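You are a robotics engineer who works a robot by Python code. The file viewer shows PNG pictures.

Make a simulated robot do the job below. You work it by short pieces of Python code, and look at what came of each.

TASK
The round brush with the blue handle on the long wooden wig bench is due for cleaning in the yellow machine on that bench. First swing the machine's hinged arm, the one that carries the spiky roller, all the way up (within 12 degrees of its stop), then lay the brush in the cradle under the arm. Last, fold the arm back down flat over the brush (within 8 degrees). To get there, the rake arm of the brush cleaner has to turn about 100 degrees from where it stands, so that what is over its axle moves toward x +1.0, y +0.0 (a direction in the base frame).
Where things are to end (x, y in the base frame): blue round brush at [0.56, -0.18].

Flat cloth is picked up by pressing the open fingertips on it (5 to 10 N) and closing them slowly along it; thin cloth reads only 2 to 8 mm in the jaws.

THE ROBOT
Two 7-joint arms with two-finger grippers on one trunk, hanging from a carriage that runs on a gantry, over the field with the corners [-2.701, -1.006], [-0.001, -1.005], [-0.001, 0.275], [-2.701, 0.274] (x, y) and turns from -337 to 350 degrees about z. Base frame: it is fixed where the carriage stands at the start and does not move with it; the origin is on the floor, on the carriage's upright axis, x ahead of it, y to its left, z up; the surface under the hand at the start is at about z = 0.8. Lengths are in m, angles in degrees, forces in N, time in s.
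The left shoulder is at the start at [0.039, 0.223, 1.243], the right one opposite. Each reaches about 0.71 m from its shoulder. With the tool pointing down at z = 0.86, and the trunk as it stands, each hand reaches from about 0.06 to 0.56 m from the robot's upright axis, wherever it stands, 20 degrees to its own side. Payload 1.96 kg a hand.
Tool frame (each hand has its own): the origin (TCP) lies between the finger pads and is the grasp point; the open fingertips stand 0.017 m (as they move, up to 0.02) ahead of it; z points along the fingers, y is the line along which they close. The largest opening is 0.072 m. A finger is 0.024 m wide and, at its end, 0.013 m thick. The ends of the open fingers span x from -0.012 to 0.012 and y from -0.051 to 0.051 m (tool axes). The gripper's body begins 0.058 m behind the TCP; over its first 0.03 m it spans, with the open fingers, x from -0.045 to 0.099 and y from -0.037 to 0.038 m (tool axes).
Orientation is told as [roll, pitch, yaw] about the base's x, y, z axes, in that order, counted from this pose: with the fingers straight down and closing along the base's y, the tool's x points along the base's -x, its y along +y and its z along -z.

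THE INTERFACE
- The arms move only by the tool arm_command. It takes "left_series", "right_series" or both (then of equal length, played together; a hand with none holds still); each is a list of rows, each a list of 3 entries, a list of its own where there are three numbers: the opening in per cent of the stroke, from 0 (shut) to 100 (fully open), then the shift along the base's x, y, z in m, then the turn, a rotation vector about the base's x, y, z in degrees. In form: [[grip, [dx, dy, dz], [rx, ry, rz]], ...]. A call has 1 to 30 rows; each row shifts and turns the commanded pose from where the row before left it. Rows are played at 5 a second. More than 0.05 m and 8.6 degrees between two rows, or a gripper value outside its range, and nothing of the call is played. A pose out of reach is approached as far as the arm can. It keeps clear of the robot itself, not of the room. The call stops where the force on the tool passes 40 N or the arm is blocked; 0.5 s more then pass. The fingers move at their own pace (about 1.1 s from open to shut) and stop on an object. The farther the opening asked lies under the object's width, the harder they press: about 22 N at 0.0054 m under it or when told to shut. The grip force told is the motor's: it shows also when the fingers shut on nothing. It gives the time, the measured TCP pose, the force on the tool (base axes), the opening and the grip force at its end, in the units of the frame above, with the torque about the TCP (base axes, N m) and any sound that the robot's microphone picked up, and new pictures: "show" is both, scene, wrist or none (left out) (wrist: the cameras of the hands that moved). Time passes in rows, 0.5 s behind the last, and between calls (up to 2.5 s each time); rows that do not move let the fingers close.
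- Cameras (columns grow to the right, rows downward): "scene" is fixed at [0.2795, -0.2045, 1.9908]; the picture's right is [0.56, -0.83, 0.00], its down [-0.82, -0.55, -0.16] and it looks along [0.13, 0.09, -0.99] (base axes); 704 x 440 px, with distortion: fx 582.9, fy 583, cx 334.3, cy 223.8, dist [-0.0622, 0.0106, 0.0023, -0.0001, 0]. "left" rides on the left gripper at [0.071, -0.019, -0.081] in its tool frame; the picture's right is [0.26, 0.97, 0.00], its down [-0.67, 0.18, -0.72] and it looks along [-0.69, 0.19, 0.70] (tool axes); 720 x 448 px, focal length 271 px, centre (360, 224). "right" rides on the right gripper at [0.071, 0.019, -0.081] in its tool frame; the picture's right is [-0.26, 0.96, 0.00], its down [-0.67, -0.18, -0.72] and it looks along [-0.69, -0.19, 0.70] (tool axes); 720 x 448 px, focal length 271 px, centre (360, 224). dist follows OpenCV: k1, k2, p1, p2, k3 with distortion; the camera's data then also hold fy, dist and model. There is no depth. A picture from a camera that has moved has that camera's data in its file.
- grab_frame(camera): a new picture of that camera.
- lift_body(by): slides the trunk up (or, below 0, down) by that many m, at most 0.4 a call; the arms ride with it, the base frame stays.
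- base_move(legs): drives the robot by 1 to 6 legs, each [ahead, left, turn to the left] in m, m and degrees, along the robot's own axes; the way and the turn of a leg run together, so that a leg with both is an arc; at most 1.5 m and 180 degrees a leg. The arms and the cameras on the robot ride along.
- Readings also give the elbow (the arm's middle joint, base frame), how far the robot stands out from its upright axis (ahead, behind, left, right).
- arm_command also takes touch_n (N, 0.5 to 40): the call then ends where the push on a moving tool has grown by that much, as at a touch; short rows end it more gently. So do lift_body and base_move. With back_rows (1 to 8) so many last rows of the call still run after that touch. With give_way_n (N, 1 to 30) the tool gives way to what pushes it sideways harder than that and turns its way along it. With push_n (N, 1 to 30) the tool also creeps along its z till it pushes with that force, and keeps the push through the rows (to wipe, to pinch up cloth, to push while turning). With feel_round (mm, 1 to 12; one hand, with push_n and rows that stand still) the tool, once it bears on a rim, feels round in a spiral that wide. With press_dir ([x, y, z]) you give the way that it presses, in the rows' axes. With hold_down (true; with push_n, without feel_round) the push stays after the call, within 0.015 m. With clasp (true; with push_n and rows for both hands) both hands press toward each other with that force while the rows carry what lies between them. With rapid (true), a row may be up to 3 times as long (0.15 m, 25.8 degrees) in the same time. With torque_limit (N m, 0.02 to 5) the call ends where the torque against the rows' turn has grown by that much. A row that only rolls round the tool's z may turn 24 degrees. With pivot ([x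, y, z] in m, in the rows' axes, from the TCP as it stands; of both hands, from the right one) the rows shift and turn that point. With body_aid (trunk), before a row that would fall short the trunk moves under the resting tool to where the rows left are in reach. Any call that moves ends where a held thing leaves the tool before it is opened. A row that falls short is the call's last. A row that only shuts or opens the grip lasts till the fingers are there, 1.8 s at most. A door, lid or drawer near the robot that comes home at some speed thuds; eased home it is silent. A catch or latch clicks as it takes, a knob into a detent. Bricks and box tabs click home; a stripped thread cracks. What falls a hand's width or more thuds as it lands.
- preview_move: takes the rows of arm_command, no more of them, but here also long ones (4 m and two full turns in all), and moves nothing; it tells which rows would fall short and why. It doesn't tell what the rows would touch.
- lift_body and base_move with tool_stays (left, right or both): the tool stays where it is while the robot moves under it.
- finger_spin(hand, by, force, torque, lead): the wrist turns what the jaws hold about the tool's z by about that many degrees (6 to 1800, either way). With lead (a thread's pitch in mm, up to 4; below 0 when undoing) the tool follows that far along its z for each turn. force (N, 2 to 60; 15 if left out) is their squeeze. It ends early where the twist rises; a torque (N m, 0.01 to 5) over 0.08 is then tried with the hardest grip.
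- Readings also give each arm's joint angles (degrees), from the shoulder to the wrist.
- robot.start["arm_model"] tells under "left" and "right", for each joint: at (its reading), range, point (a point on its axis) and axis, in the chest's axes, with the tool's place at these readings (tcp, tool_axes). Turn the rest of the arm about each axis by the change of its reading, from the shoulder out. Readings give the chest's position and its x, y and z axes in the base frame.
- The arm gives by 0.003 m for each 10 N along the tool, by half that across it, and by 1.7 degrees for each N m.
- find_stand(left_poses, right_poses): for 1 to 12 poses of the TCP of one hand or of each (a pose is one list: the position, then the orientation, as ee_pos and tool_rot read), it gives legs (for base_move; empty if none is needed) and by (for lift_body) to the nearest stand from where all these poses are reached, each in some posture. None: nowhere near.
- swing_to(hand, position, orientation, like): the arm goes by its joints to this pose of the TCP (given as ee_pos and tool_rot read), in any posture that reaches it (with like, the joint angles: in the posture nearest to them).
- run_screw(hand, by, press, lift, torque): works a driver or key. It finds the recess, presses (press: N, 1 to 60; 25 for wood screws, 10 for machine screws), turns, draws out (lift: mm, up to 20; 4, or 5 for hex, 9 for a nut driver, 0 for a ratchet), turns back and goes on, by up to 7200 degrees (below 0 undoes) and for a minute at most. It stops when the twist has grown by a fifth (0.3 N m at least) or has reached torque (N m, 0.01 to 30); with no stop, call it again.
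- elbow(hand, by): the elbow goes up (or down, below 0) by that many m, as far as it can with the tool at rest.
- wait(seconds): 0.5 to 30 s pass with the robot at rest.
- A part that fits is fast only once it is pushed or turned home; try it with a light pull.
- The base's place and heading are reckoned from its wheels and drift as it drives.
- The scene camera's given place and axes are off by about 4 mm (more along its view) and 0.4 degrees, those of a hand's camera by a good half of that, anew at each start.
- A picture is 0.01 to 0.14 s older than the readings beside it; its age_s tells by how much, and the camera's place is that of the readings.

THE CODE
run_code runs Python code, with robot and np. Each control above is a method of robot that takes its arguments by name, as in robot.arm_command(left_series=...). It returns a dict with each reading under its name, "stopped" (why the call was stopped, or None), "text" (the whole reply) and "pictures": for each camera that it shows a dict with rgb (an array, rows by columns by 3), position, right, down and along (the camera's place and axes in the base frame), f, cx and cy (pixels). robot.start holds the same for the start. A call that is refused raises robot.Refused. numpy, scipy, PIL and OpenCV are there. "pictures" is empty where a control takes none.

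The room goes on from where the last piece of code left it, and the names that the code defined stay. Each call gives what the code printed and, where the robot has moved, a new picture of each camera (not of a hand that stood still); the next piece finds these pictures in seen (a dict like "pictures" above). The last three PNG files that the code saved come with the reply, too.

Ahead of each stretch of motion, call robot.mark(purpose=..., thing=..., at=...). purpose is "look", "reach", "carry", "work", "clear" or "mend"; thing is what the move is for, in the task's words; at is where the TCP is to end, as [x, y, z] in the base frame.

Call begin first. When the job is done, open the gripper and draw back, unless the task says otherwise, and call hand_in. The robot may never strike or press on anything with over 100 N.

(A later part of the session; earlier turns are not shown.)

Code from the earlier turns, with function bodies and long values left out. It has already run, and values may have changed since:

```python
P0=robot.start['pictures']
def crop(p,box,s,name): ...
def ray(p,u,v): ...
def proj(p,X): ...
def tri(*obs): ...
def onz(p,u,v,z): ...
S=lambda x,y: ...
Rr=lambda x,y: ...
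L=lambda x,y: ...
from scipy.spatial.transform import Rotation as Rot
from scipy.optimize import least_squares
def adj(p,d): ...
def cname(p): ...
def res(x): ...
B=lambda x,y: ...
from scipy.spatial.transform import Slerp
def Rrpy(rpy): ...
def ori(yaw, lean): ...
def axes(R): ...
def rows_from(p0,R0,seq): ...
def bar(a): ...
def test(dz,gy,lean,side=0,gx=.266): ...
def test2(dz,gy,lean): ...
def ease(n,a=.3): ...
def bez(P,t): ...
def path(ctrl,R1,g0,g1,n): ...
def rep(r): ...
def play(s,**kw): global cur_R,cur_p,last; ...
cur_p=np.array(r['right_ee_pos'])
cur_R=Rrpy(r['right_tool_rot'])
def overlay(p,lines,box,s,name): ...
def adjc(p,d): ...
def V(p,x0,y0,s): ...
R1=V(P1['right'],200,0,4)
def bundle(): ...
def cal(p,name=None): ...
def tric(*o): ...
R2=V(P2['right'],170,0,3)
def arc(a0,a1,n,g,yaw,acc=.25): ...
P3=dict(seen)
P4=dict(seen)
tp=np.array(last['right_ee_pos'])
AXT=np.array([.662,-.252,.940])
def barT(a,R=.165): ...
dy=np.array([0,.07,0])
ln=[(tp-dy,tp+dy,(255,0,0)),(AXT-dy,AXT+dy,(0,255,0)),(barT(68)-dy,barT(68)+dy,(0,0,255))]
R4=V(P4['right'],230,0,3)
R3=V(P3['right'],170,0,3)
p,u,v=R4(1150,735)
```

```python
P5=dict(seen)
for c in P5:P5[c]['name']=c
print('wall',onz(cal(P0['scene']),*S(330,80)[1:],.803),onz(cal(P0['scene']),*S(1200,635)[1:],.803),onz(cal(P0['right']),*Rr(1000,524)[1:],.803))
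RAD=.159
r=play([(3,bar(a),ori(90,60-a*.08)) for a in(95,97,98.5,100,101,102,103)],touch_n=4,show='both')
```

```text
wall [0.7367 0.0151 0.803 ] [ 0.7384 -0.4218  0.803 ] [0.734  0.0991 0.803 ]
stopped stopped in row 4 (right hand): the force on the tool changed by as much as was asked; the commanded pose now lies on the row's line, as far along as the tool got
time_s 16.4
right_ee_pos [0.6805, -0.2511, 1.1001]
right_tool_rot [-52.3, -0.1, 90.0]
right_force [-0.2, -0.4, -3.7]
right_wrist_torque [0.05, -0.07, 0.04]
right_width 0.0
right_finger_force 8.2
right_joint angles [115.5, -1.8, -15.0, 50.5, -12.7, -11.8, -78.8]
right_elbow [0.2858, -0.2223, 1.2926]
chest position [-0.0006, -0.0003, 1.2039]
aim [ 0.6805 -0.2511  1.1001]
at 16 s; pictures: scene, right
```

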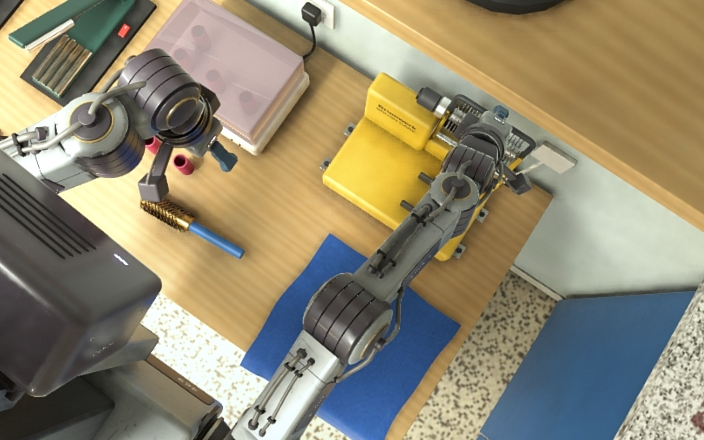

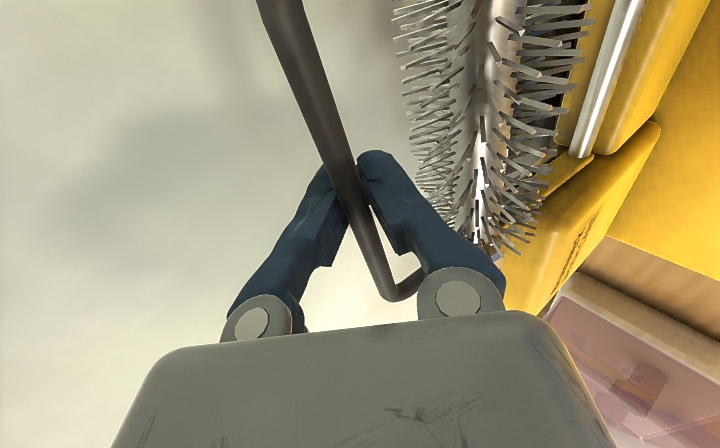

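```python
P6=dict(seen)
for c in P6:P6[c]['name']=c
ln=[(barT(a)-dy,barT(a)+dy,c) for a,c in[(90,(255,0,0)),(95,(0,255,0)),(100,(0,0,255))]]
overlay(cal(P6['scene']),ln,(400,70,560,200),7,'a.png')
ln=[(barT(a,.1)-dy,barT(a,.1)+dy,c) for a,c in[(90,(255,0,0)),(95,(0,255,0)),(100,(0,0,255))]]+[(AXT-dy,AXT+dy,(255,0,255))]
overlay(cal(P6['right']),ln,(230,0,690,310),3,'b.png')
```

```text
at 16 s; pictures: a.png, b.png
```

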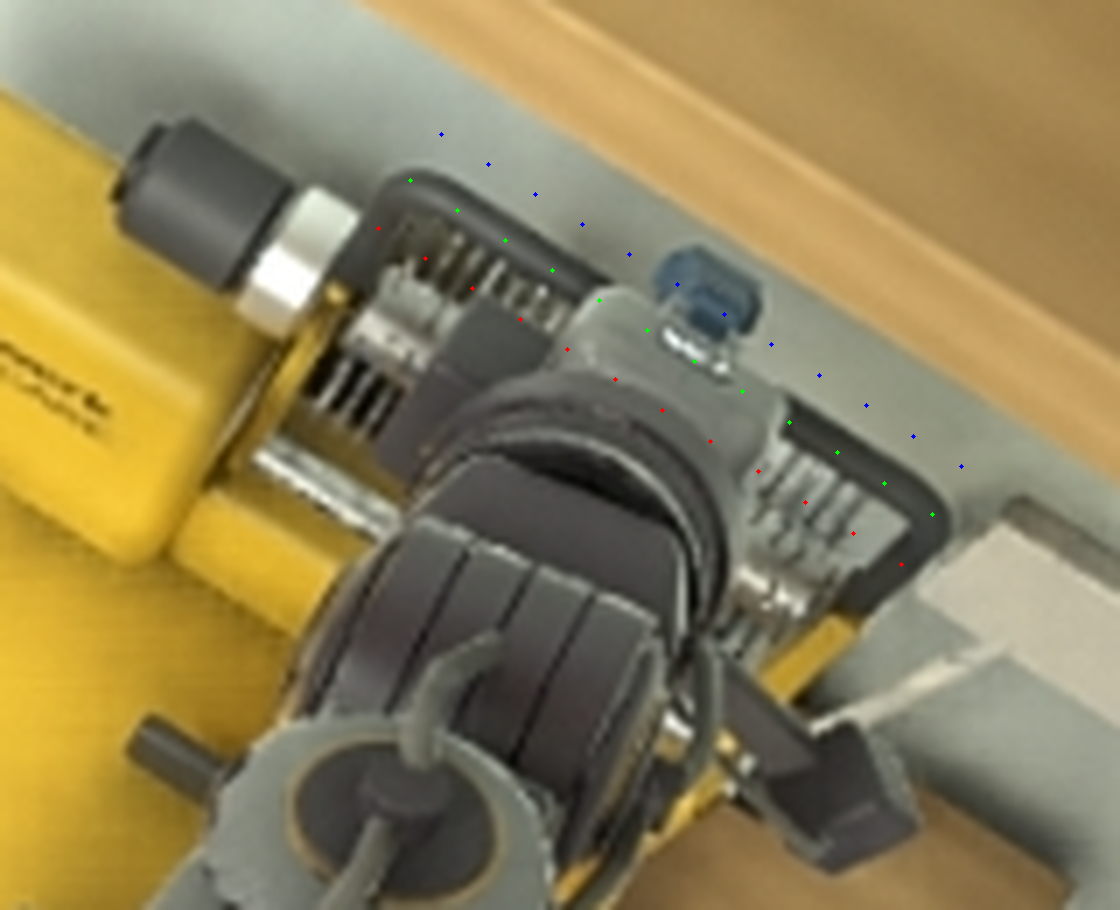

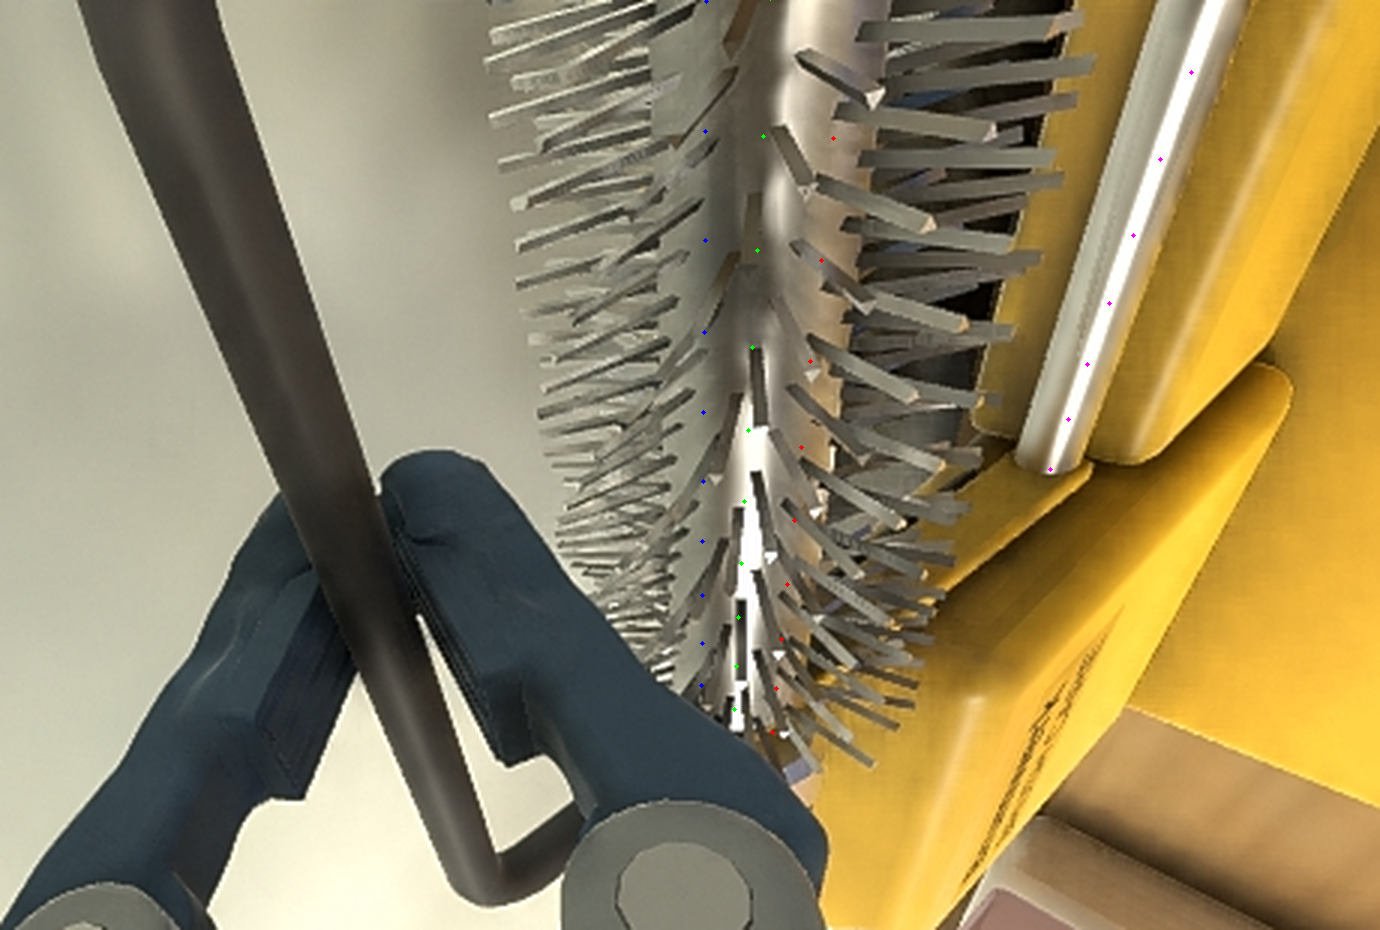

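```python
r=play([(3,bar(a)+[0,-.001,0.0005],ori(90,60-a*.08)) for a in(97.8,99.2,100.2,100.8)],show='both')
P7=dict(r['pictures'])
for c in P7:P7[c]['name']=c
ln=[(barT(a)-dy,barT(a)+dy,c) for a,c in[(90,(255,0,0)),(95,(0,255,0)),(100,(0,0,255))]]
overlay(cal(P7['scene']),ln,(400,70,560,200),7,'a.png')
```

```text
stopped None
time_s 17.6
right_ee_pos [0.6944, -0.2504, 1.0938]
right_tool_rot [-51.9, 0.1, 89.7]
right_force [1.2, -0.1, 0.4]
right_wrist_torque [-0.02, -0.02, 0.03]
right_width 0.0021
right_finger_force 0.4
right_joint angles [109.8, -0.4, -14.4, 39.9, -12.3, -16.9, -78.4]
right_elbow [0.2938, -0.2276, 1.2689]
chest position [-0.0005, -0.0004, 1.2039]
aim [ 0.6928 -0.251   1.0972]
at 18 s; pictures: scene, right, a.png
```

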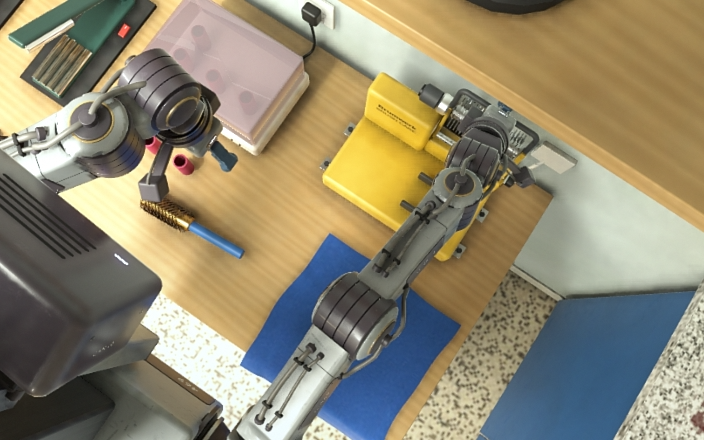

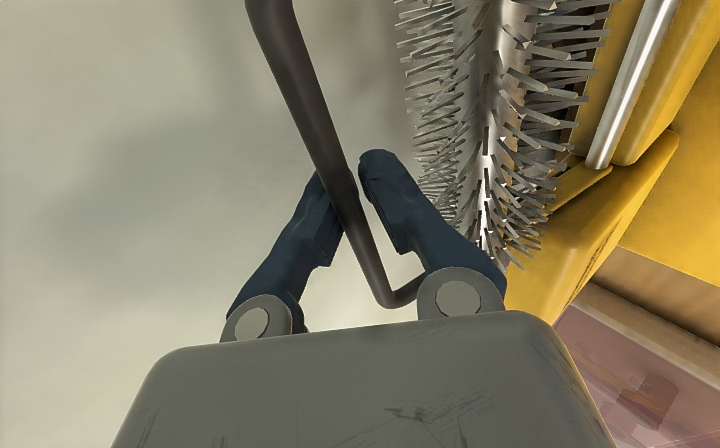

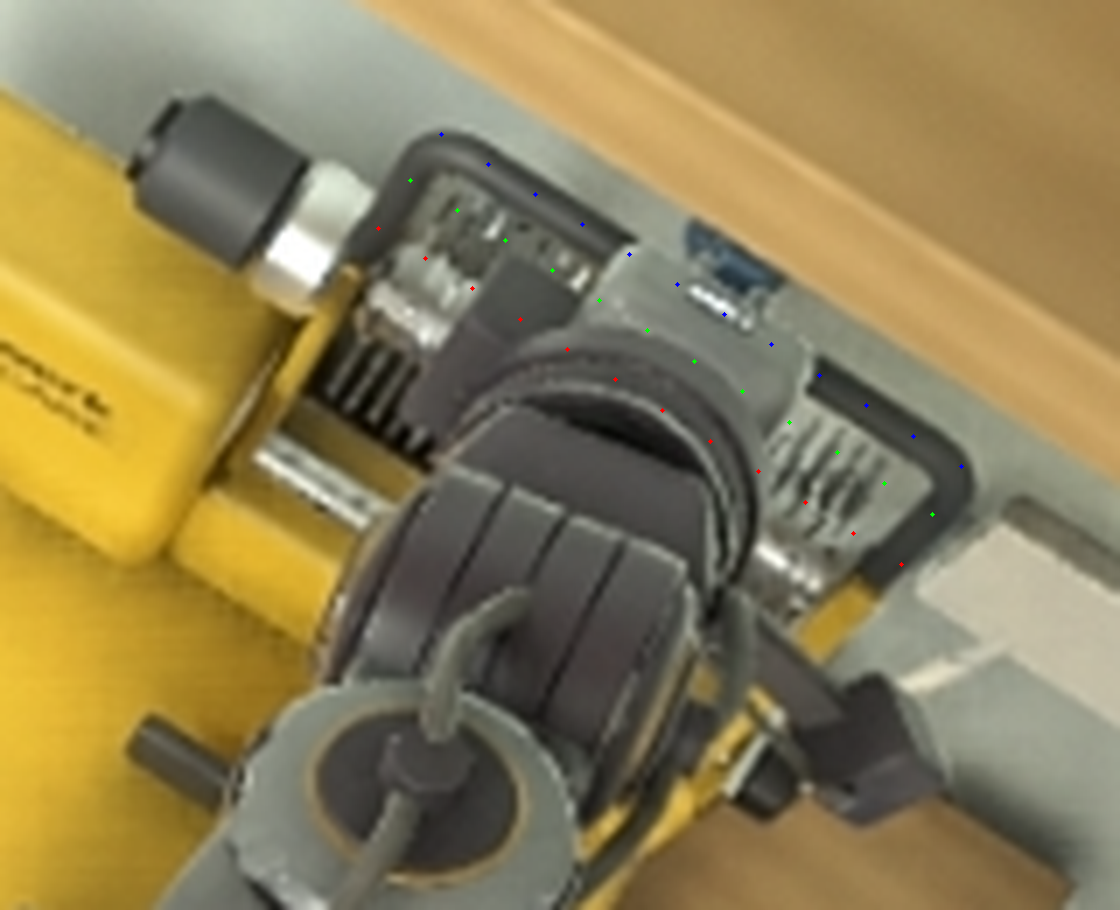

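```python
SC=cal(P0['scene'])
for n,uv,z in[('tip',B(150,420),.827),('neck',B(505,595),.827),('end',B(858,800),.827),('end low',B(858,800),.813)]:print(n,onz(SC,*uv,z))
zt=axes(cur_R)[:,2]
p1=cur_p-zt*.005+[0,0,.001]
s_clear=[(28,p1,cur_R),(30,p1,cur_R)]
sv=(cur_p,cur_R)
def route():
    ctrl=[p1,p1-zt*.13,[.40,-.21,1.0],[.275,.02,.93],[.272,.098,.895]]
    ts=np.linspace(0,1,400);Pp=np.array([bez(ctrl,t) for t in ts]);sl=np.r_[0,np.cumsum(np.linalg.norm(np.diff(Pp,axis=0),axis=1))]
    S_=Slerp([0,1],Rot.concatenate([cur_R,ori(95,0)]));out=[]
    for e in ease(22,.25):
        d=e*sl[-1];q=bez(ctrl,np.interp(d,sl,ts));w=np.clip((d-.04)/(sl[-1]-.08),0,1);w=w*w*(3-2*w)
        out.append((30 if d<.08 else 65,q,S_(w)))
    return out
s_go=route()
for g,q,Q in s_go:print(g,q.round(3),Q.as_euler('xyz',degrees=True).round(0))
print(robot.preview_move(right_series=rows_from(cur_p,cur_R,s_clear+s_go+[(65,[.27,.102,.823],ori(95,0))]))['text'])
```

```text
tip [0.2495 0.243  0.827 ]
neck [0.2662 0.1261 0.827 ]
end [0.275  0.0071 0.827 ]
end low [0.2749 0.0097 0.813 ]
30 [ 0.685 -0.251  1.104] [-52.  -0.  90.]
30 [ 0.674 -0.251  1.111] [-52.  -0.  90.]
30 [ 0.657 -0.249  1.117] [-52.  -0.  90.]
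30 [ 0.631 -0.246  1.12 ] [-52.   0.  90.]
65 [ 0.6   -0.24   1.116] [-51.   0.  90.]
65 [ 0.566 -0.229  1.106] [-48.   0.  90.]
65 [ 0.534 -0.216  1.092] [-45.   0.  91.]
65 [ 0.503 -0.201  1.076] [-41.   0.  91.]
65 [ 0.475 -0.183  1.06 ] [-36.   0.  91.]
65 [ 0.448 -0.164  1.043] [-31.   1.  92.]
65 [ 0.422 -0.143  1.025] [-26.   1.  93.]
65 [ 0.398 -0.121  1.008] [-21.   1.  93.]
65 [ 0.375 -0.096  0.992] [-16.   0.  94.]
65 [ 0.353 -0.071  0.975] [-11.   0.  94.]
65 [ 0.333 -0.043  0.96 ] [-7.  0. 94.]
65 [ 0.315 -0.015  0.945] [-4.  0. 95.]
65 [0.298 0.016 0.93 ] [-1.  0. 95.]
65 [0.286 0.043 0.918] [-0.  0. 95.]
65 [0.278 0.065 0.909] [ 0.  0. 95.]
65 [0.274 0.082 0.902] [ 0.  0. 95.]
65 [0.272 0.093 0.897] [ 0.  0. 95.]
65 [0.272 0.098 0.895] [ 0.  0. 95.]
every row is in reach
at 18 s; pictures: scene
```

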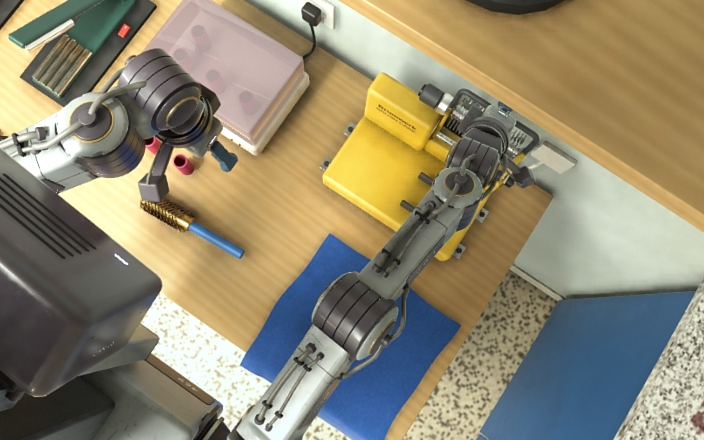

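```python
p1=cur_p-zt*.005+[0,0,.002]
p2=p1-zt*.035
robot.mark(purpose='clear',thing="rake arm of the brush cleaner",at=list(map(float,p2)))
r=play([(30,p1,cur_R),(34,p1,cur_R),(34,p1-zt*.008,cur_R),(34,p1-zt*.021,cur_R),(34,p2,cur_R)],show='both')
P8=dict(r['pictures'])
def route(ctrl,R1,n,gf,d0=0.,d1=0.,acc=.25):
    ctrl=[cur_p]+ctrl
    ts=np.linspace(0,1,400);Pp=np.array([bez(ctrl,t) for t in ts]);sl=np.r_[0,np.cumsum(np.linalg.norm(np.diff(Pp,axis=0),axis=1))]
    S_=Slerp([0,1],Rot.concatenate([cur_R,R1]));out=[]
    for e in ease(n,acc):
        d=e*sl[-1];q=bez(ctrl,np.interp(d,sl,ts));w=np.clip((d-d0)/(sl[-1]-d0-d1),0,1);w=w*w*(3-2*w)
        out.append((gf(d),q,S_(w)))
    return out
if not r['stopped'] and r['right_width']>.018:
    robot.mark(purpose='reach',thing="blue round brush",at=[.268,.102,.826])
    r=play(route([[.57,-.25,1.14],[.40,-.2,1.0],[.275,.02,.93],[.269,.095,.895]],ori(95,0),20,lambda d:65,0,.04),show='both')
```

```text
stopped None
time_s 19.6
right_ee_pos [0.6634, -0.2514, 1.1219]
right_tool_rot [-52.0, 0.2, 89.8]
right_force [0.1, 0.0, -0.5]
right_wrist_torque [0.01, 0.01, -0.01]
right_width 0.0237
right_finger_force 0.1
right_joint angles [122.5, -3.3, -16.1, 59.7, -14.0, -10.0, -79.0]
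right_elbow [0.2727, -0.2162, 1.3237]
chest position [-0.0001, 0.0005, 1.2053]
aim [ 0.6613 -0.251   1.1238]
stopped None
time_s 24.2
right_ee_pos [0.2693, 0.0945, 0.8919]
right_tool_rot [0.2, 0.0, 95.3]
right_force [0.0, 0.9, 0.1]
right_wrist_torque [0.02, -0.02, -0.01]
right_width 0.0474
right_finger_force 0.1
right_joint angles [96.6, -23.4, 65.1, 81.9, 63.4, -9.9, -78.9]
right_elbow [0.2692, -0.0952, 1.2209]
chest position [-0.0001, 0.0005, 1.2049]
aim [0.269 0.095 0.895]
at 24 s; pictures: scene, right
```

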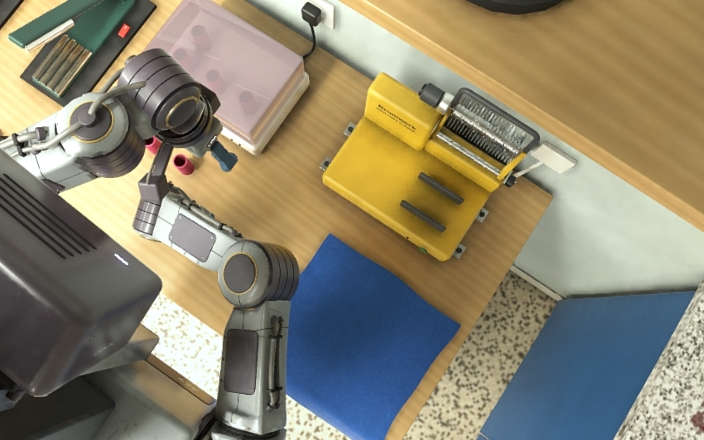

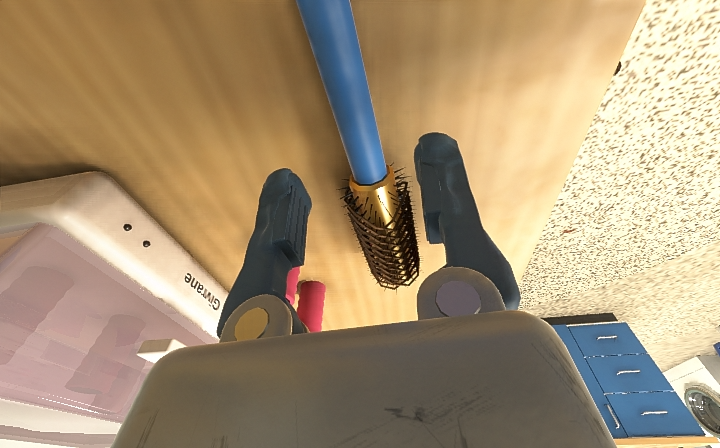

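```python
P9=dict(seen)
for c in P9:P9[c]['name']=c
ln=[([.2662,.1261,.827],[.275,.0071,.827],(255,0,0)),([.2662,.1261,.827],[.2495,.243,.827],(0,255,0))]
overlay(cal(P9['right']),ln,(250,0,490,310),4,'a.png')
overlay(cal(P9['scene']),[],(370,150,500,270),9,'b.png')
overlay(cal(P0['scene']),[],(130,180,260,270),10,'c.png')
```

```text
at 24 s; pictures: a.png, b.png, c.png
```

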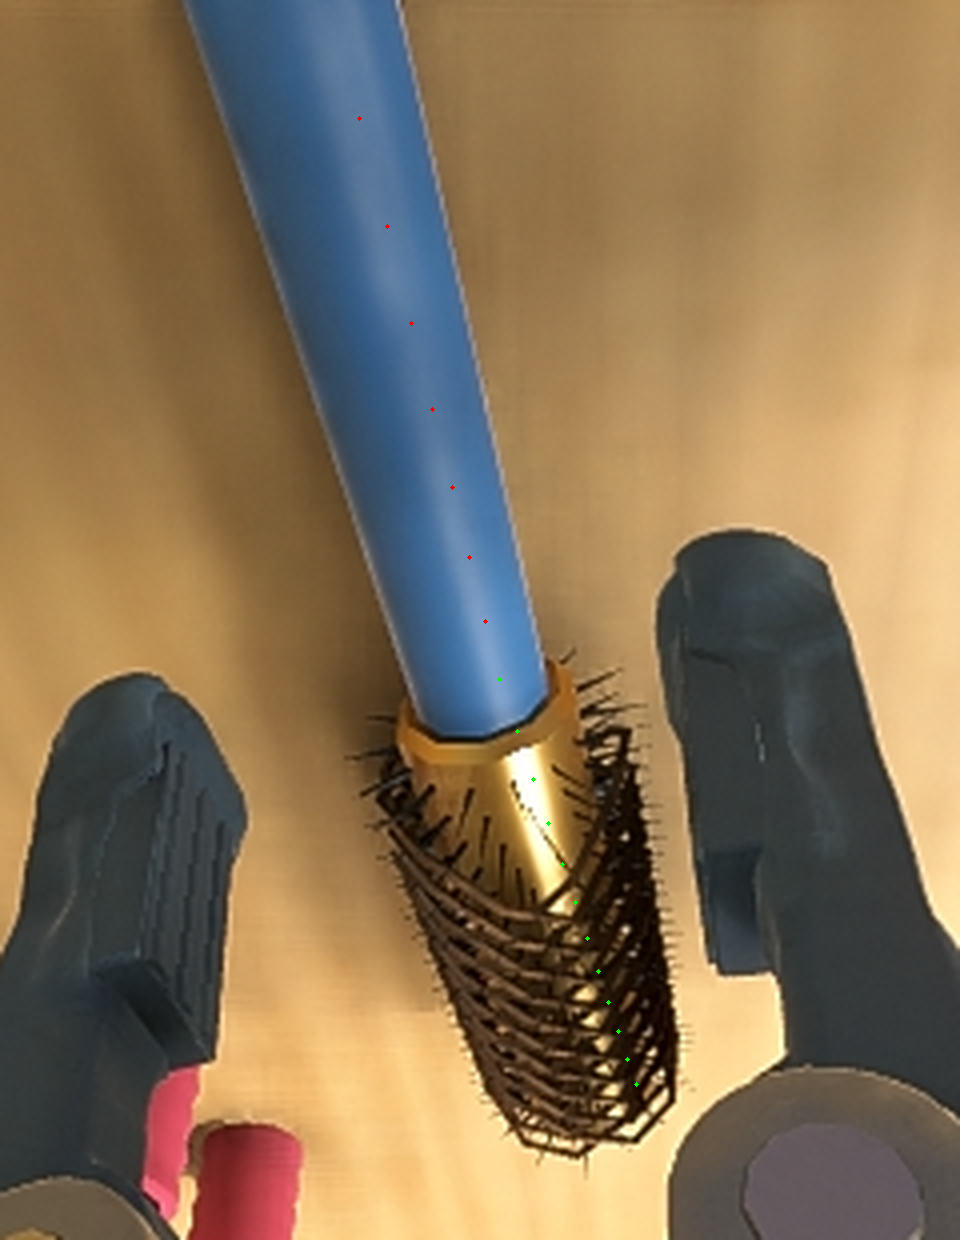

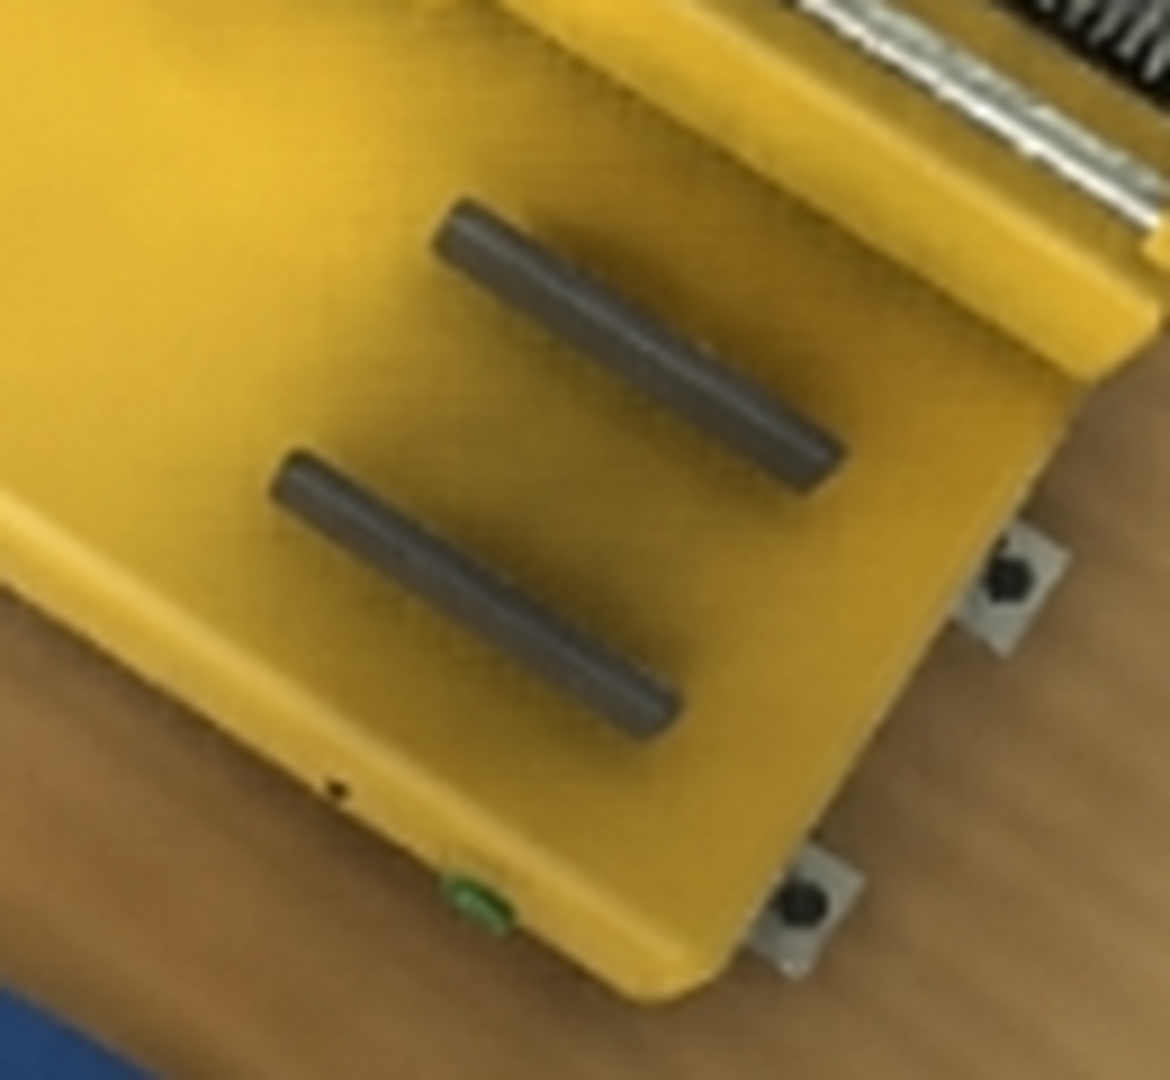

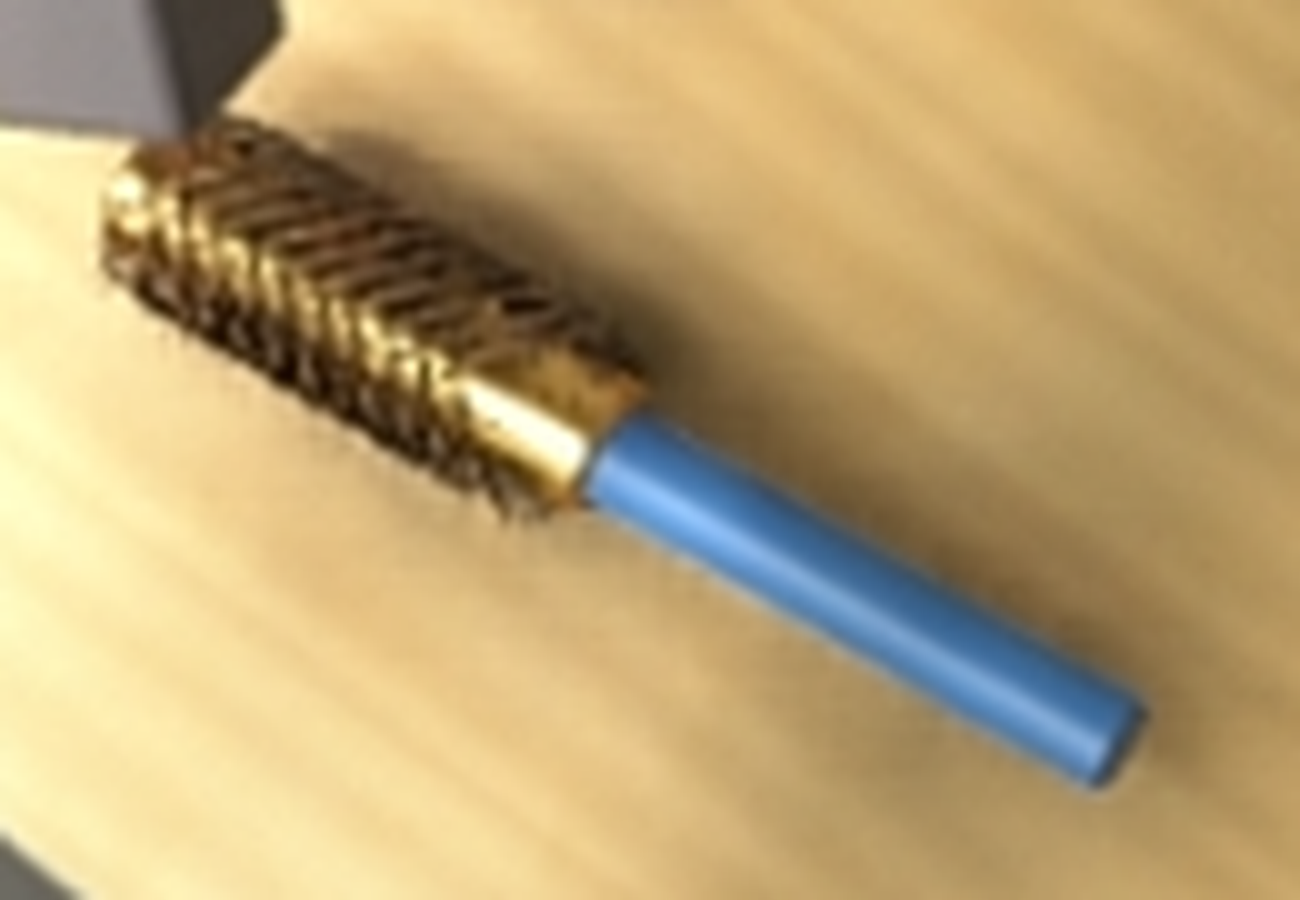

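```python
R9=V(P9['right'],250,0,4);S9=V(P9['scene'],370,150,9);S0=V(P0['scene'],130,180,10)
def cylfit(edges,x0,yref,rfix=None,calib=True):
    rays=[(ray(cal(p) if calib else p,u,v),p['name']) for p,u,v in edges]
    def res(x):
        A=np.array([x[0],yref,x[1]]);D=np.array([x[2],1,x[3]]);r=[]
        for (o,d),nm in rays:
            n=np.cross(d,D);n/=np.linalg.norm(n);r.append((abs(n@(A-o))-rfix)/.0003)
        return r
    return least_squares(res,x0).x.round(4)
E=[R9(187,5),R9(300,355),R9(408,690),R9(402,5),R9(475,350),R9(543,660)]
for rr in(.010,.0105,.011,.0115,.012):print(rr,cylfit(E,[.272,.827,-.1,0],.1,rr),cylfit(E,[.272,.827,-.1,0],.1,rr,False))
a=onz(SC,*S0(900,558)[1:],.825);b=onz(SC,*S0(846,648)[1:],.825);print('dia',np.linalg.norm(a-b))
print('neck',tric(R9(478,690),S0(618,452)),'tip',tric(R9(590,1085),S0(150,210)))
print('end',onz(SC,*S0(1120,745)[1:],.815))
print('front top +y',tric(S9(300,468),R3(925,505)),'front top -y',tric(S9(665,708),R2(672,62),R1(710,22)))
print('back top +y',tric(S9(465,215),R3(732,415),R4(1143,310)),'back top -y',tric(S9(830,455),R2(480,58),R1(522,38)))
print('front foot +y',tric(R3(1026,455),R2(861,540),S9(272,490)),'back foot +y',tric(R3(816,378),R4(1226,258),R1(753,485),S9(435,245)))
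print('table edge',onz(cal(P9['right']),600,100,.803),onz(cal(P9['right']),540,235,.803),onz(SC,200,320,.803))
```

```text
0.01 [ 0.2704  0.8383 -0.0779  0.025 ] [ 0.2685  0.8398 -0.0719  0.024 ]
0.0105 [ 0.2712  0.8315 -0.0779  0.025 ] [ 0.2693  0.833  -0.0719  0.024 ]
0.011 [ 0.2721  0.8247 -0.0779  0.025 ] [ 0.2702  0.8262 -0.0719  0.024 ]
0.0115 [ 0.273   0.8179 -0.0779  0.025 ] [ 0.271   0.8194 -0.0719  0.024 ]
0.012 [ 0.2738  0.8111 -0.0779  0.025 ] [ 0.2719  0.8126 -0.0719  0.024 ]
dia 0.020961154548354413
neck (array([0.2675, 0.1245, 0.8321]), [0.0021, 0.0021]) tip (array([0.2561, 0.2333, 0.8325]), [0.004, 0.004])
end [0.274 0.01  0.815]
front top +y (array([ 0.5296, -0.2015,  0.8909]), [0.0002, 0.0002]) front top -y (array([ 0.53  , -0.2946,  0.8915]), [0.0007, 0.0005, 0.0004])
back top +y (array([ 0.5971, -0.2001,  0.8899]), [0.0011, 0.0008, 0.0014]) back top -y (array([ 0.5962, -0.2943,  0.89  ]), [0.0001, 0.0007, 0.0006])
front foot +y (array([ 0.5278, -0.1987,  0.8626]), [0.0006, 0.0011, 0.001]) back foot +y (array([ 0.5945, -0.1987,  0.862 ]), [0.0009, 0.0008, 0.0005, 0.0006])
table edge [0.1253 0.116  0.803 ] [0.1244 0.241  0.803 ] [0.1183 0.0046 0.803 ]
at 24 s; pictures: none, as the robot has not moved
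```

```python
G=np.array([.271,.102,.828])
s=path([[.271,.101,.86],G],ori(94.3,0),65,65,7)
pv=robot.preview_move(right_series=rows_from(cur_p,cur_R,s))['text'];print(pv)
if 'every row' in pv:
    robot.mark(purpose='reach',thing="blue round brush",at=list(map(float,G)))
    r=play(s,show='wrist')
    if not r['stopped'] and np.linalg.norm(np.array(r['right_ee_pos'])-G)<.005:
        r=play([(12,G,cur_R)],show='both')
```

```text
every row is in reach
stopped None
time_s 26.0
right_ee_pos [0.2727, 0.1015, 0.8244]
right_tool_rot [0.5, 0.0, 94.3]
right_force [0.0, 0.3, 0.3]
right_wrist_torque [-0.01, -0.01, 0.01]
right_width 0.0474
right_finger_force 0.0
right_joint angles [71.0, -23.5, 74.6, 60.3, 74.9, 11.0, -99.6]
right_elbow [0.2514, -0.0898, 1.1226]
chest position [-0.0001, 0.0005, 1.2055]
aim [0.271 0.102 0.828]
stopped None
time_s 27.4
right_ee_pos [0.2726, 0.1015, 0.8242]
right_tool_rot [0.4, 0.0, 94.3]
right_force [-0.3, -0.9, 0.2]
right_wrist_torque [-0.02, 0.0, 0.0]
right_width 0.0139
right_finger_force 21.5
right_joint angles [71.0, -23.5, 74.5, 60.4, 74.8, 10.9, -99.6]
right_elbow [0.2514, -0.0898, 1.1226]
chest position [-0.0002, 0.0005, 1.2055]
left_mean force [-0.1, -0.1, 0.25]
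right_mean force [-0.06, -0.08, 0.23]
aim [0.271 0.102 0.828]
at 27 s; pictures: scene, right
```

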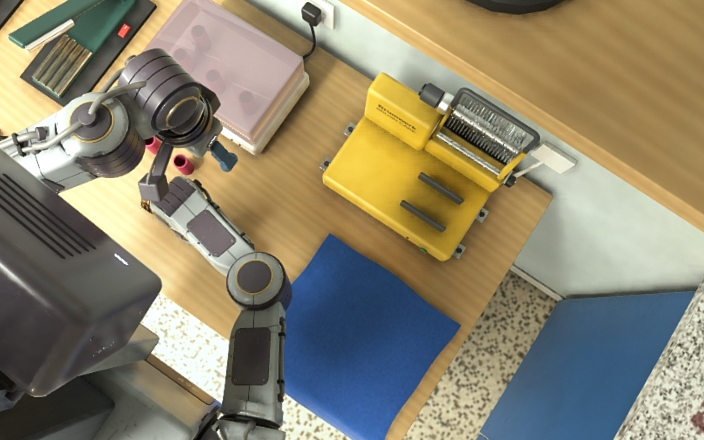

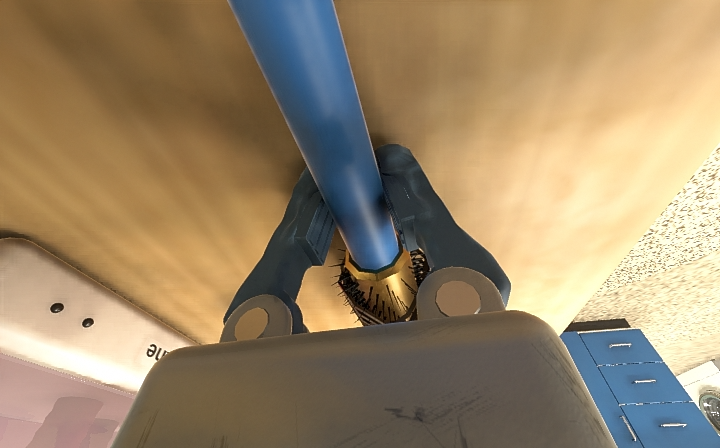

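```python
P10=dict(seen)
for c in P10:P10[c]['name']=c
r10=last
ctrl=[cur_p,[.271,.10,.95],[.27,-.02,.945],[.36,-.165,.96],[.54,-.166,.96],[.561,-.166,.935]]
ts=np.linspace(0,1,400);Pp=np.array([bez(ctrl,t) for t in ts]);sl=np.r_[0,np.cumsum(np.linalg.norm(np.diff(Pp,axis=0),axis=1))]
w=np.array([0,0,0,.1,.4,.75]+[1]*20+[.8,.5,.25,.05]);w=np.cumsum(w)/w.sum()
s=[]
for e,ww in zip(ease(30,.17),w):
    q=bez(ctrl,np.interp(e*sl[-1],sl,ts));yaw=94.3-184.3*ww
    s.append((0,q,ori(yaw,6*ww**2)))
    print(q.round(3),round(yaw),(q-.135*axes(s[-1][2])[:,0]).round(3))
rows=rows_from(cur_p,cur_R,s);print(max(np.linalg.norm(r_[2]) for r_ in rows))
pv=robot.preview_move(right_series=rows)['text'];print(pv)
pv2=robot.preview_move(right_series=rows_from(cur_p,cur_R,s[1::2]+[(0,[.563,-.166,.878],ori(-90,6))]))['text'];print(pv2)
if 'every row' in pv and 'every row' in pv2:
    robot.mark(purpose='carry',thing="blue round brush",at=[.563,-.166,.884])
    r=play(s,show='both')
```

```text
[0.271 0.102 0.831] 94 [0.261 0.237 0.831]
[0.271 0.102 0.838] 94 [0.261 0.236 0.838]
[0.271 0.1   0.848] 94 [0.261 0.235 0.848]
[0.271 0.097 0.862] 93 [0.263 0.232 0.862]
[0.272 0.09  0.879] 90 [0.271 0.225 0.879]
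[0.273 0.078 0.894] 84 [0.287 0.213 0.894]
[0.276 0.064 0.907] 76 [0.309 0.195 0.907]
[0.281 0.048 0.917] 68 [0.331 0.173 0.917]
[0.286 0.031 0.925] 60 [0.354 0.148 0.926]
[0.293 0.014 0.932] 52 [0.377 0.12  0.932]
[ 0.302 -0.003  0.936] 44 [0.399 0.091 0.937]
[ 0.311 -0.019  0.94 ] 36 [0.42  0.06  0.942]
[ 0.321 -0.036  0.944] 28 [0.441 0.027 0.945]
[ 0.333 -0.051  0.946] 20 [ 0.46  -0.006  0.948]
[ 0.346 -0.066  0.948] 12 [ 0.478 -0.039  0.951]
[ 0.359 -0.08   0.95 ] 4 [ 0.494 -0.071  0.953]
[ 0.373 -0.093  0.951] -5 [ 0.508 -0.103  0.955]
[ 0.389 -0.105  0.952] -13 [ 0.52  -0.134  0.957]
[ 0.404 -0.116  0.953] -21 [ 0.531 -0.164  0.958]
[ 0.421 -0.126  0.953] -29 [ 0.539 -0.191  0.959]
[ 0.438 -0.135  0.953] -37 [ 0.546 -0.216  0.959]
[ 0.456 -0.143  0.953] -45 [ 0.552 -0.239  0.959]
[ 0.474 -0.15   0.952] -53 [ 0.556 -0.258  0.958]
[ 0.493 -0.156  0.951] -61 [ 0.558 -0.274  0.956]
[ 0.512 -0.161  0.949] -69 [ 0.56  -0.287  0.953]
[ 0.529 -0.164  0.947] -77 [ 0.559 -0.295  0.949]
[ 0.543 -0.165  0.944] -84 [ 0.558 -0.299  0.945]
[ 0.553 -0.166  0.94 ] -88 [ 0.559 -0.301  0.941]
[ 0.559 -0.166  0.937] -90 [ 0.56  -0.301  0.937]
[ 0.561 -0.166  0.935] -90 [ 0.561 -0.301  0.935]
8.079708847568789
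every row is in reach
every row is in reach
stopped None
time_s 33.9
right_ee_pos [0.5624, -0.1659, 0.933]
right_tool_rot [6.4, -0.1, -89.9]
right_force [-0.2, 0.6, 0.7]
right_wrist_torque [0.03, 0.0, 0.01]
right_width 0.0139
right_finger_force 21.6
right_joint angles [89.6, -7.8, 24.7, 18.8, 47.2, -54.2, 53.3]
right_elbow [0.2948, -0.1751, 1.1779]
chest position [-0.0002, 0.0005, 1.2053]
aim [ 0.561 -0.166  0.935]
at 34 s; pictures: scene, right
```

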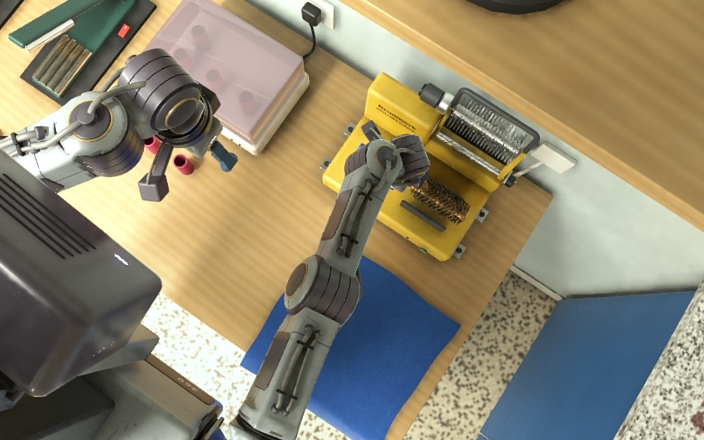

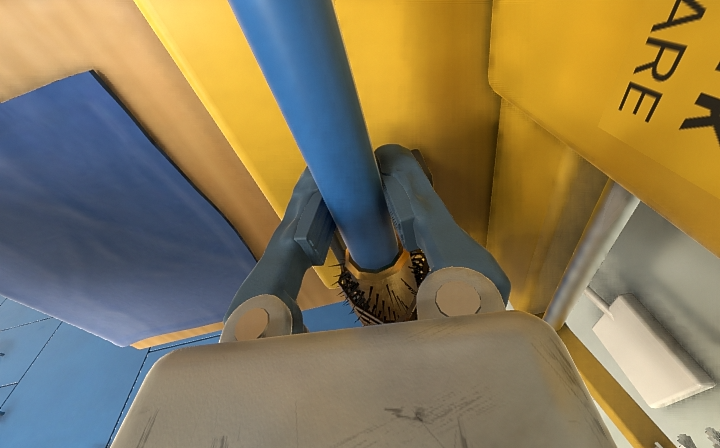

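```python
P11=dict(seen)
for c in P11:P11[c]['name']=c
r11=last
R11=V(P11['right'],0,0,1)
ln=[([.563,-.188,.937],[.563,-.30,.937],(0,255,0)),([.53,-.2,.891],[.53,-.295,.891],(255,0,0)),([.5965,-.2,.891],[.5965,-.295,.891],(255,0,0))]
overlay(cal(P11['scene']),ln,(370,130,500,260),8,'a.png')
overlay(cal(P11['right']),ln+[([.563,-.188,.937],[.563,-.08,.937],(0,255,255)),(AXT-dy,AXT+dy,(255,0,255))],(200,0,660,340),3,'b.png')
```

```text
at 34 s; pictures: a.png, b.png
```

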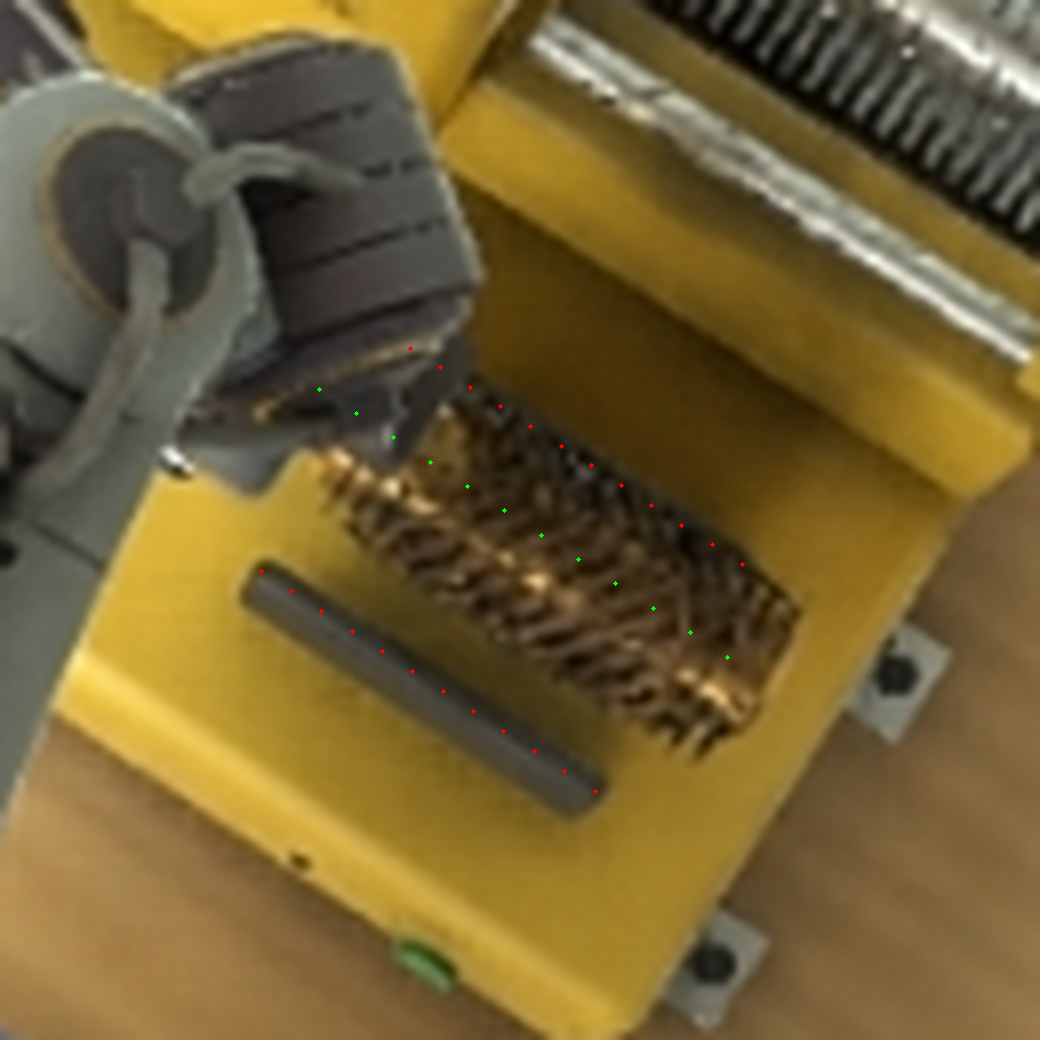

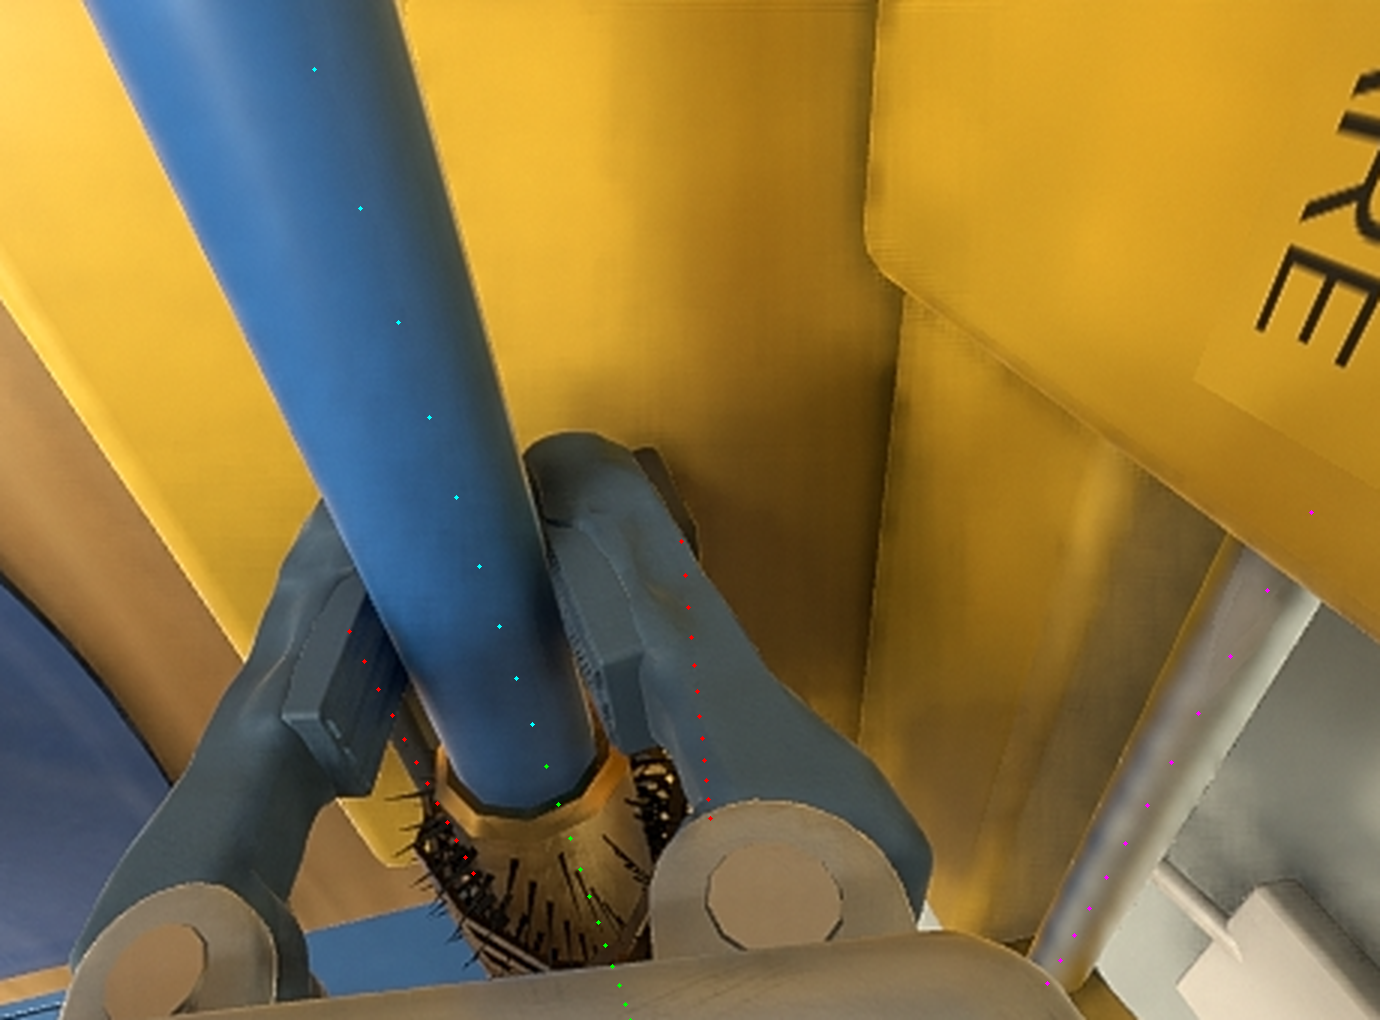

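```python
robot.mark(purpose='carry',thing="blue round brush",at=[.563,-.161,.883])
s1=path([[.563,-.161,.92],[.563,-.161,.896]],ori(-90,7),0,0,5)
s2=[(0,[.563,-.161,z],ori(-90,7)) for z in(.893,.890,.888,.886,.884,.882,.880)]
pv=robot.preview_move(right_series=rows_from(cur_p,cur_R,s1+s2))['text'];print(pv)
if 'every row' in pv:
    r=play(s1+s2,touch_n=3,show='both')
```

```text
every row is in reach
stopped stopped in row 10 (right hand): the force on the tool changed by as much as was asked; the commanded pose now lies on the row's line, as far along as the tool got
time_s 37.0
right_ee_pos [0.5645, -0.1618, 0.8846]
right_tool_rot [7.0, 0.0, -89.8]
right_force [0.2, 0.8, 0.5]
right_wrist_torque [-0.1, 0.02, -0.01]
right_width 0.0139
right_finger_force 22.4
right_joint angles [83.9, -7.8, 16.3, 18.7, 30.7, -53.5, 68.1]
right_elbow [0.2906, -0.1803, 1.1513]
chest position [-0.0003, 0.0007, 1.2027]
aim [ 0.5645 -0.1618  0.8846]
at 37 s; pictures: scene, right
```

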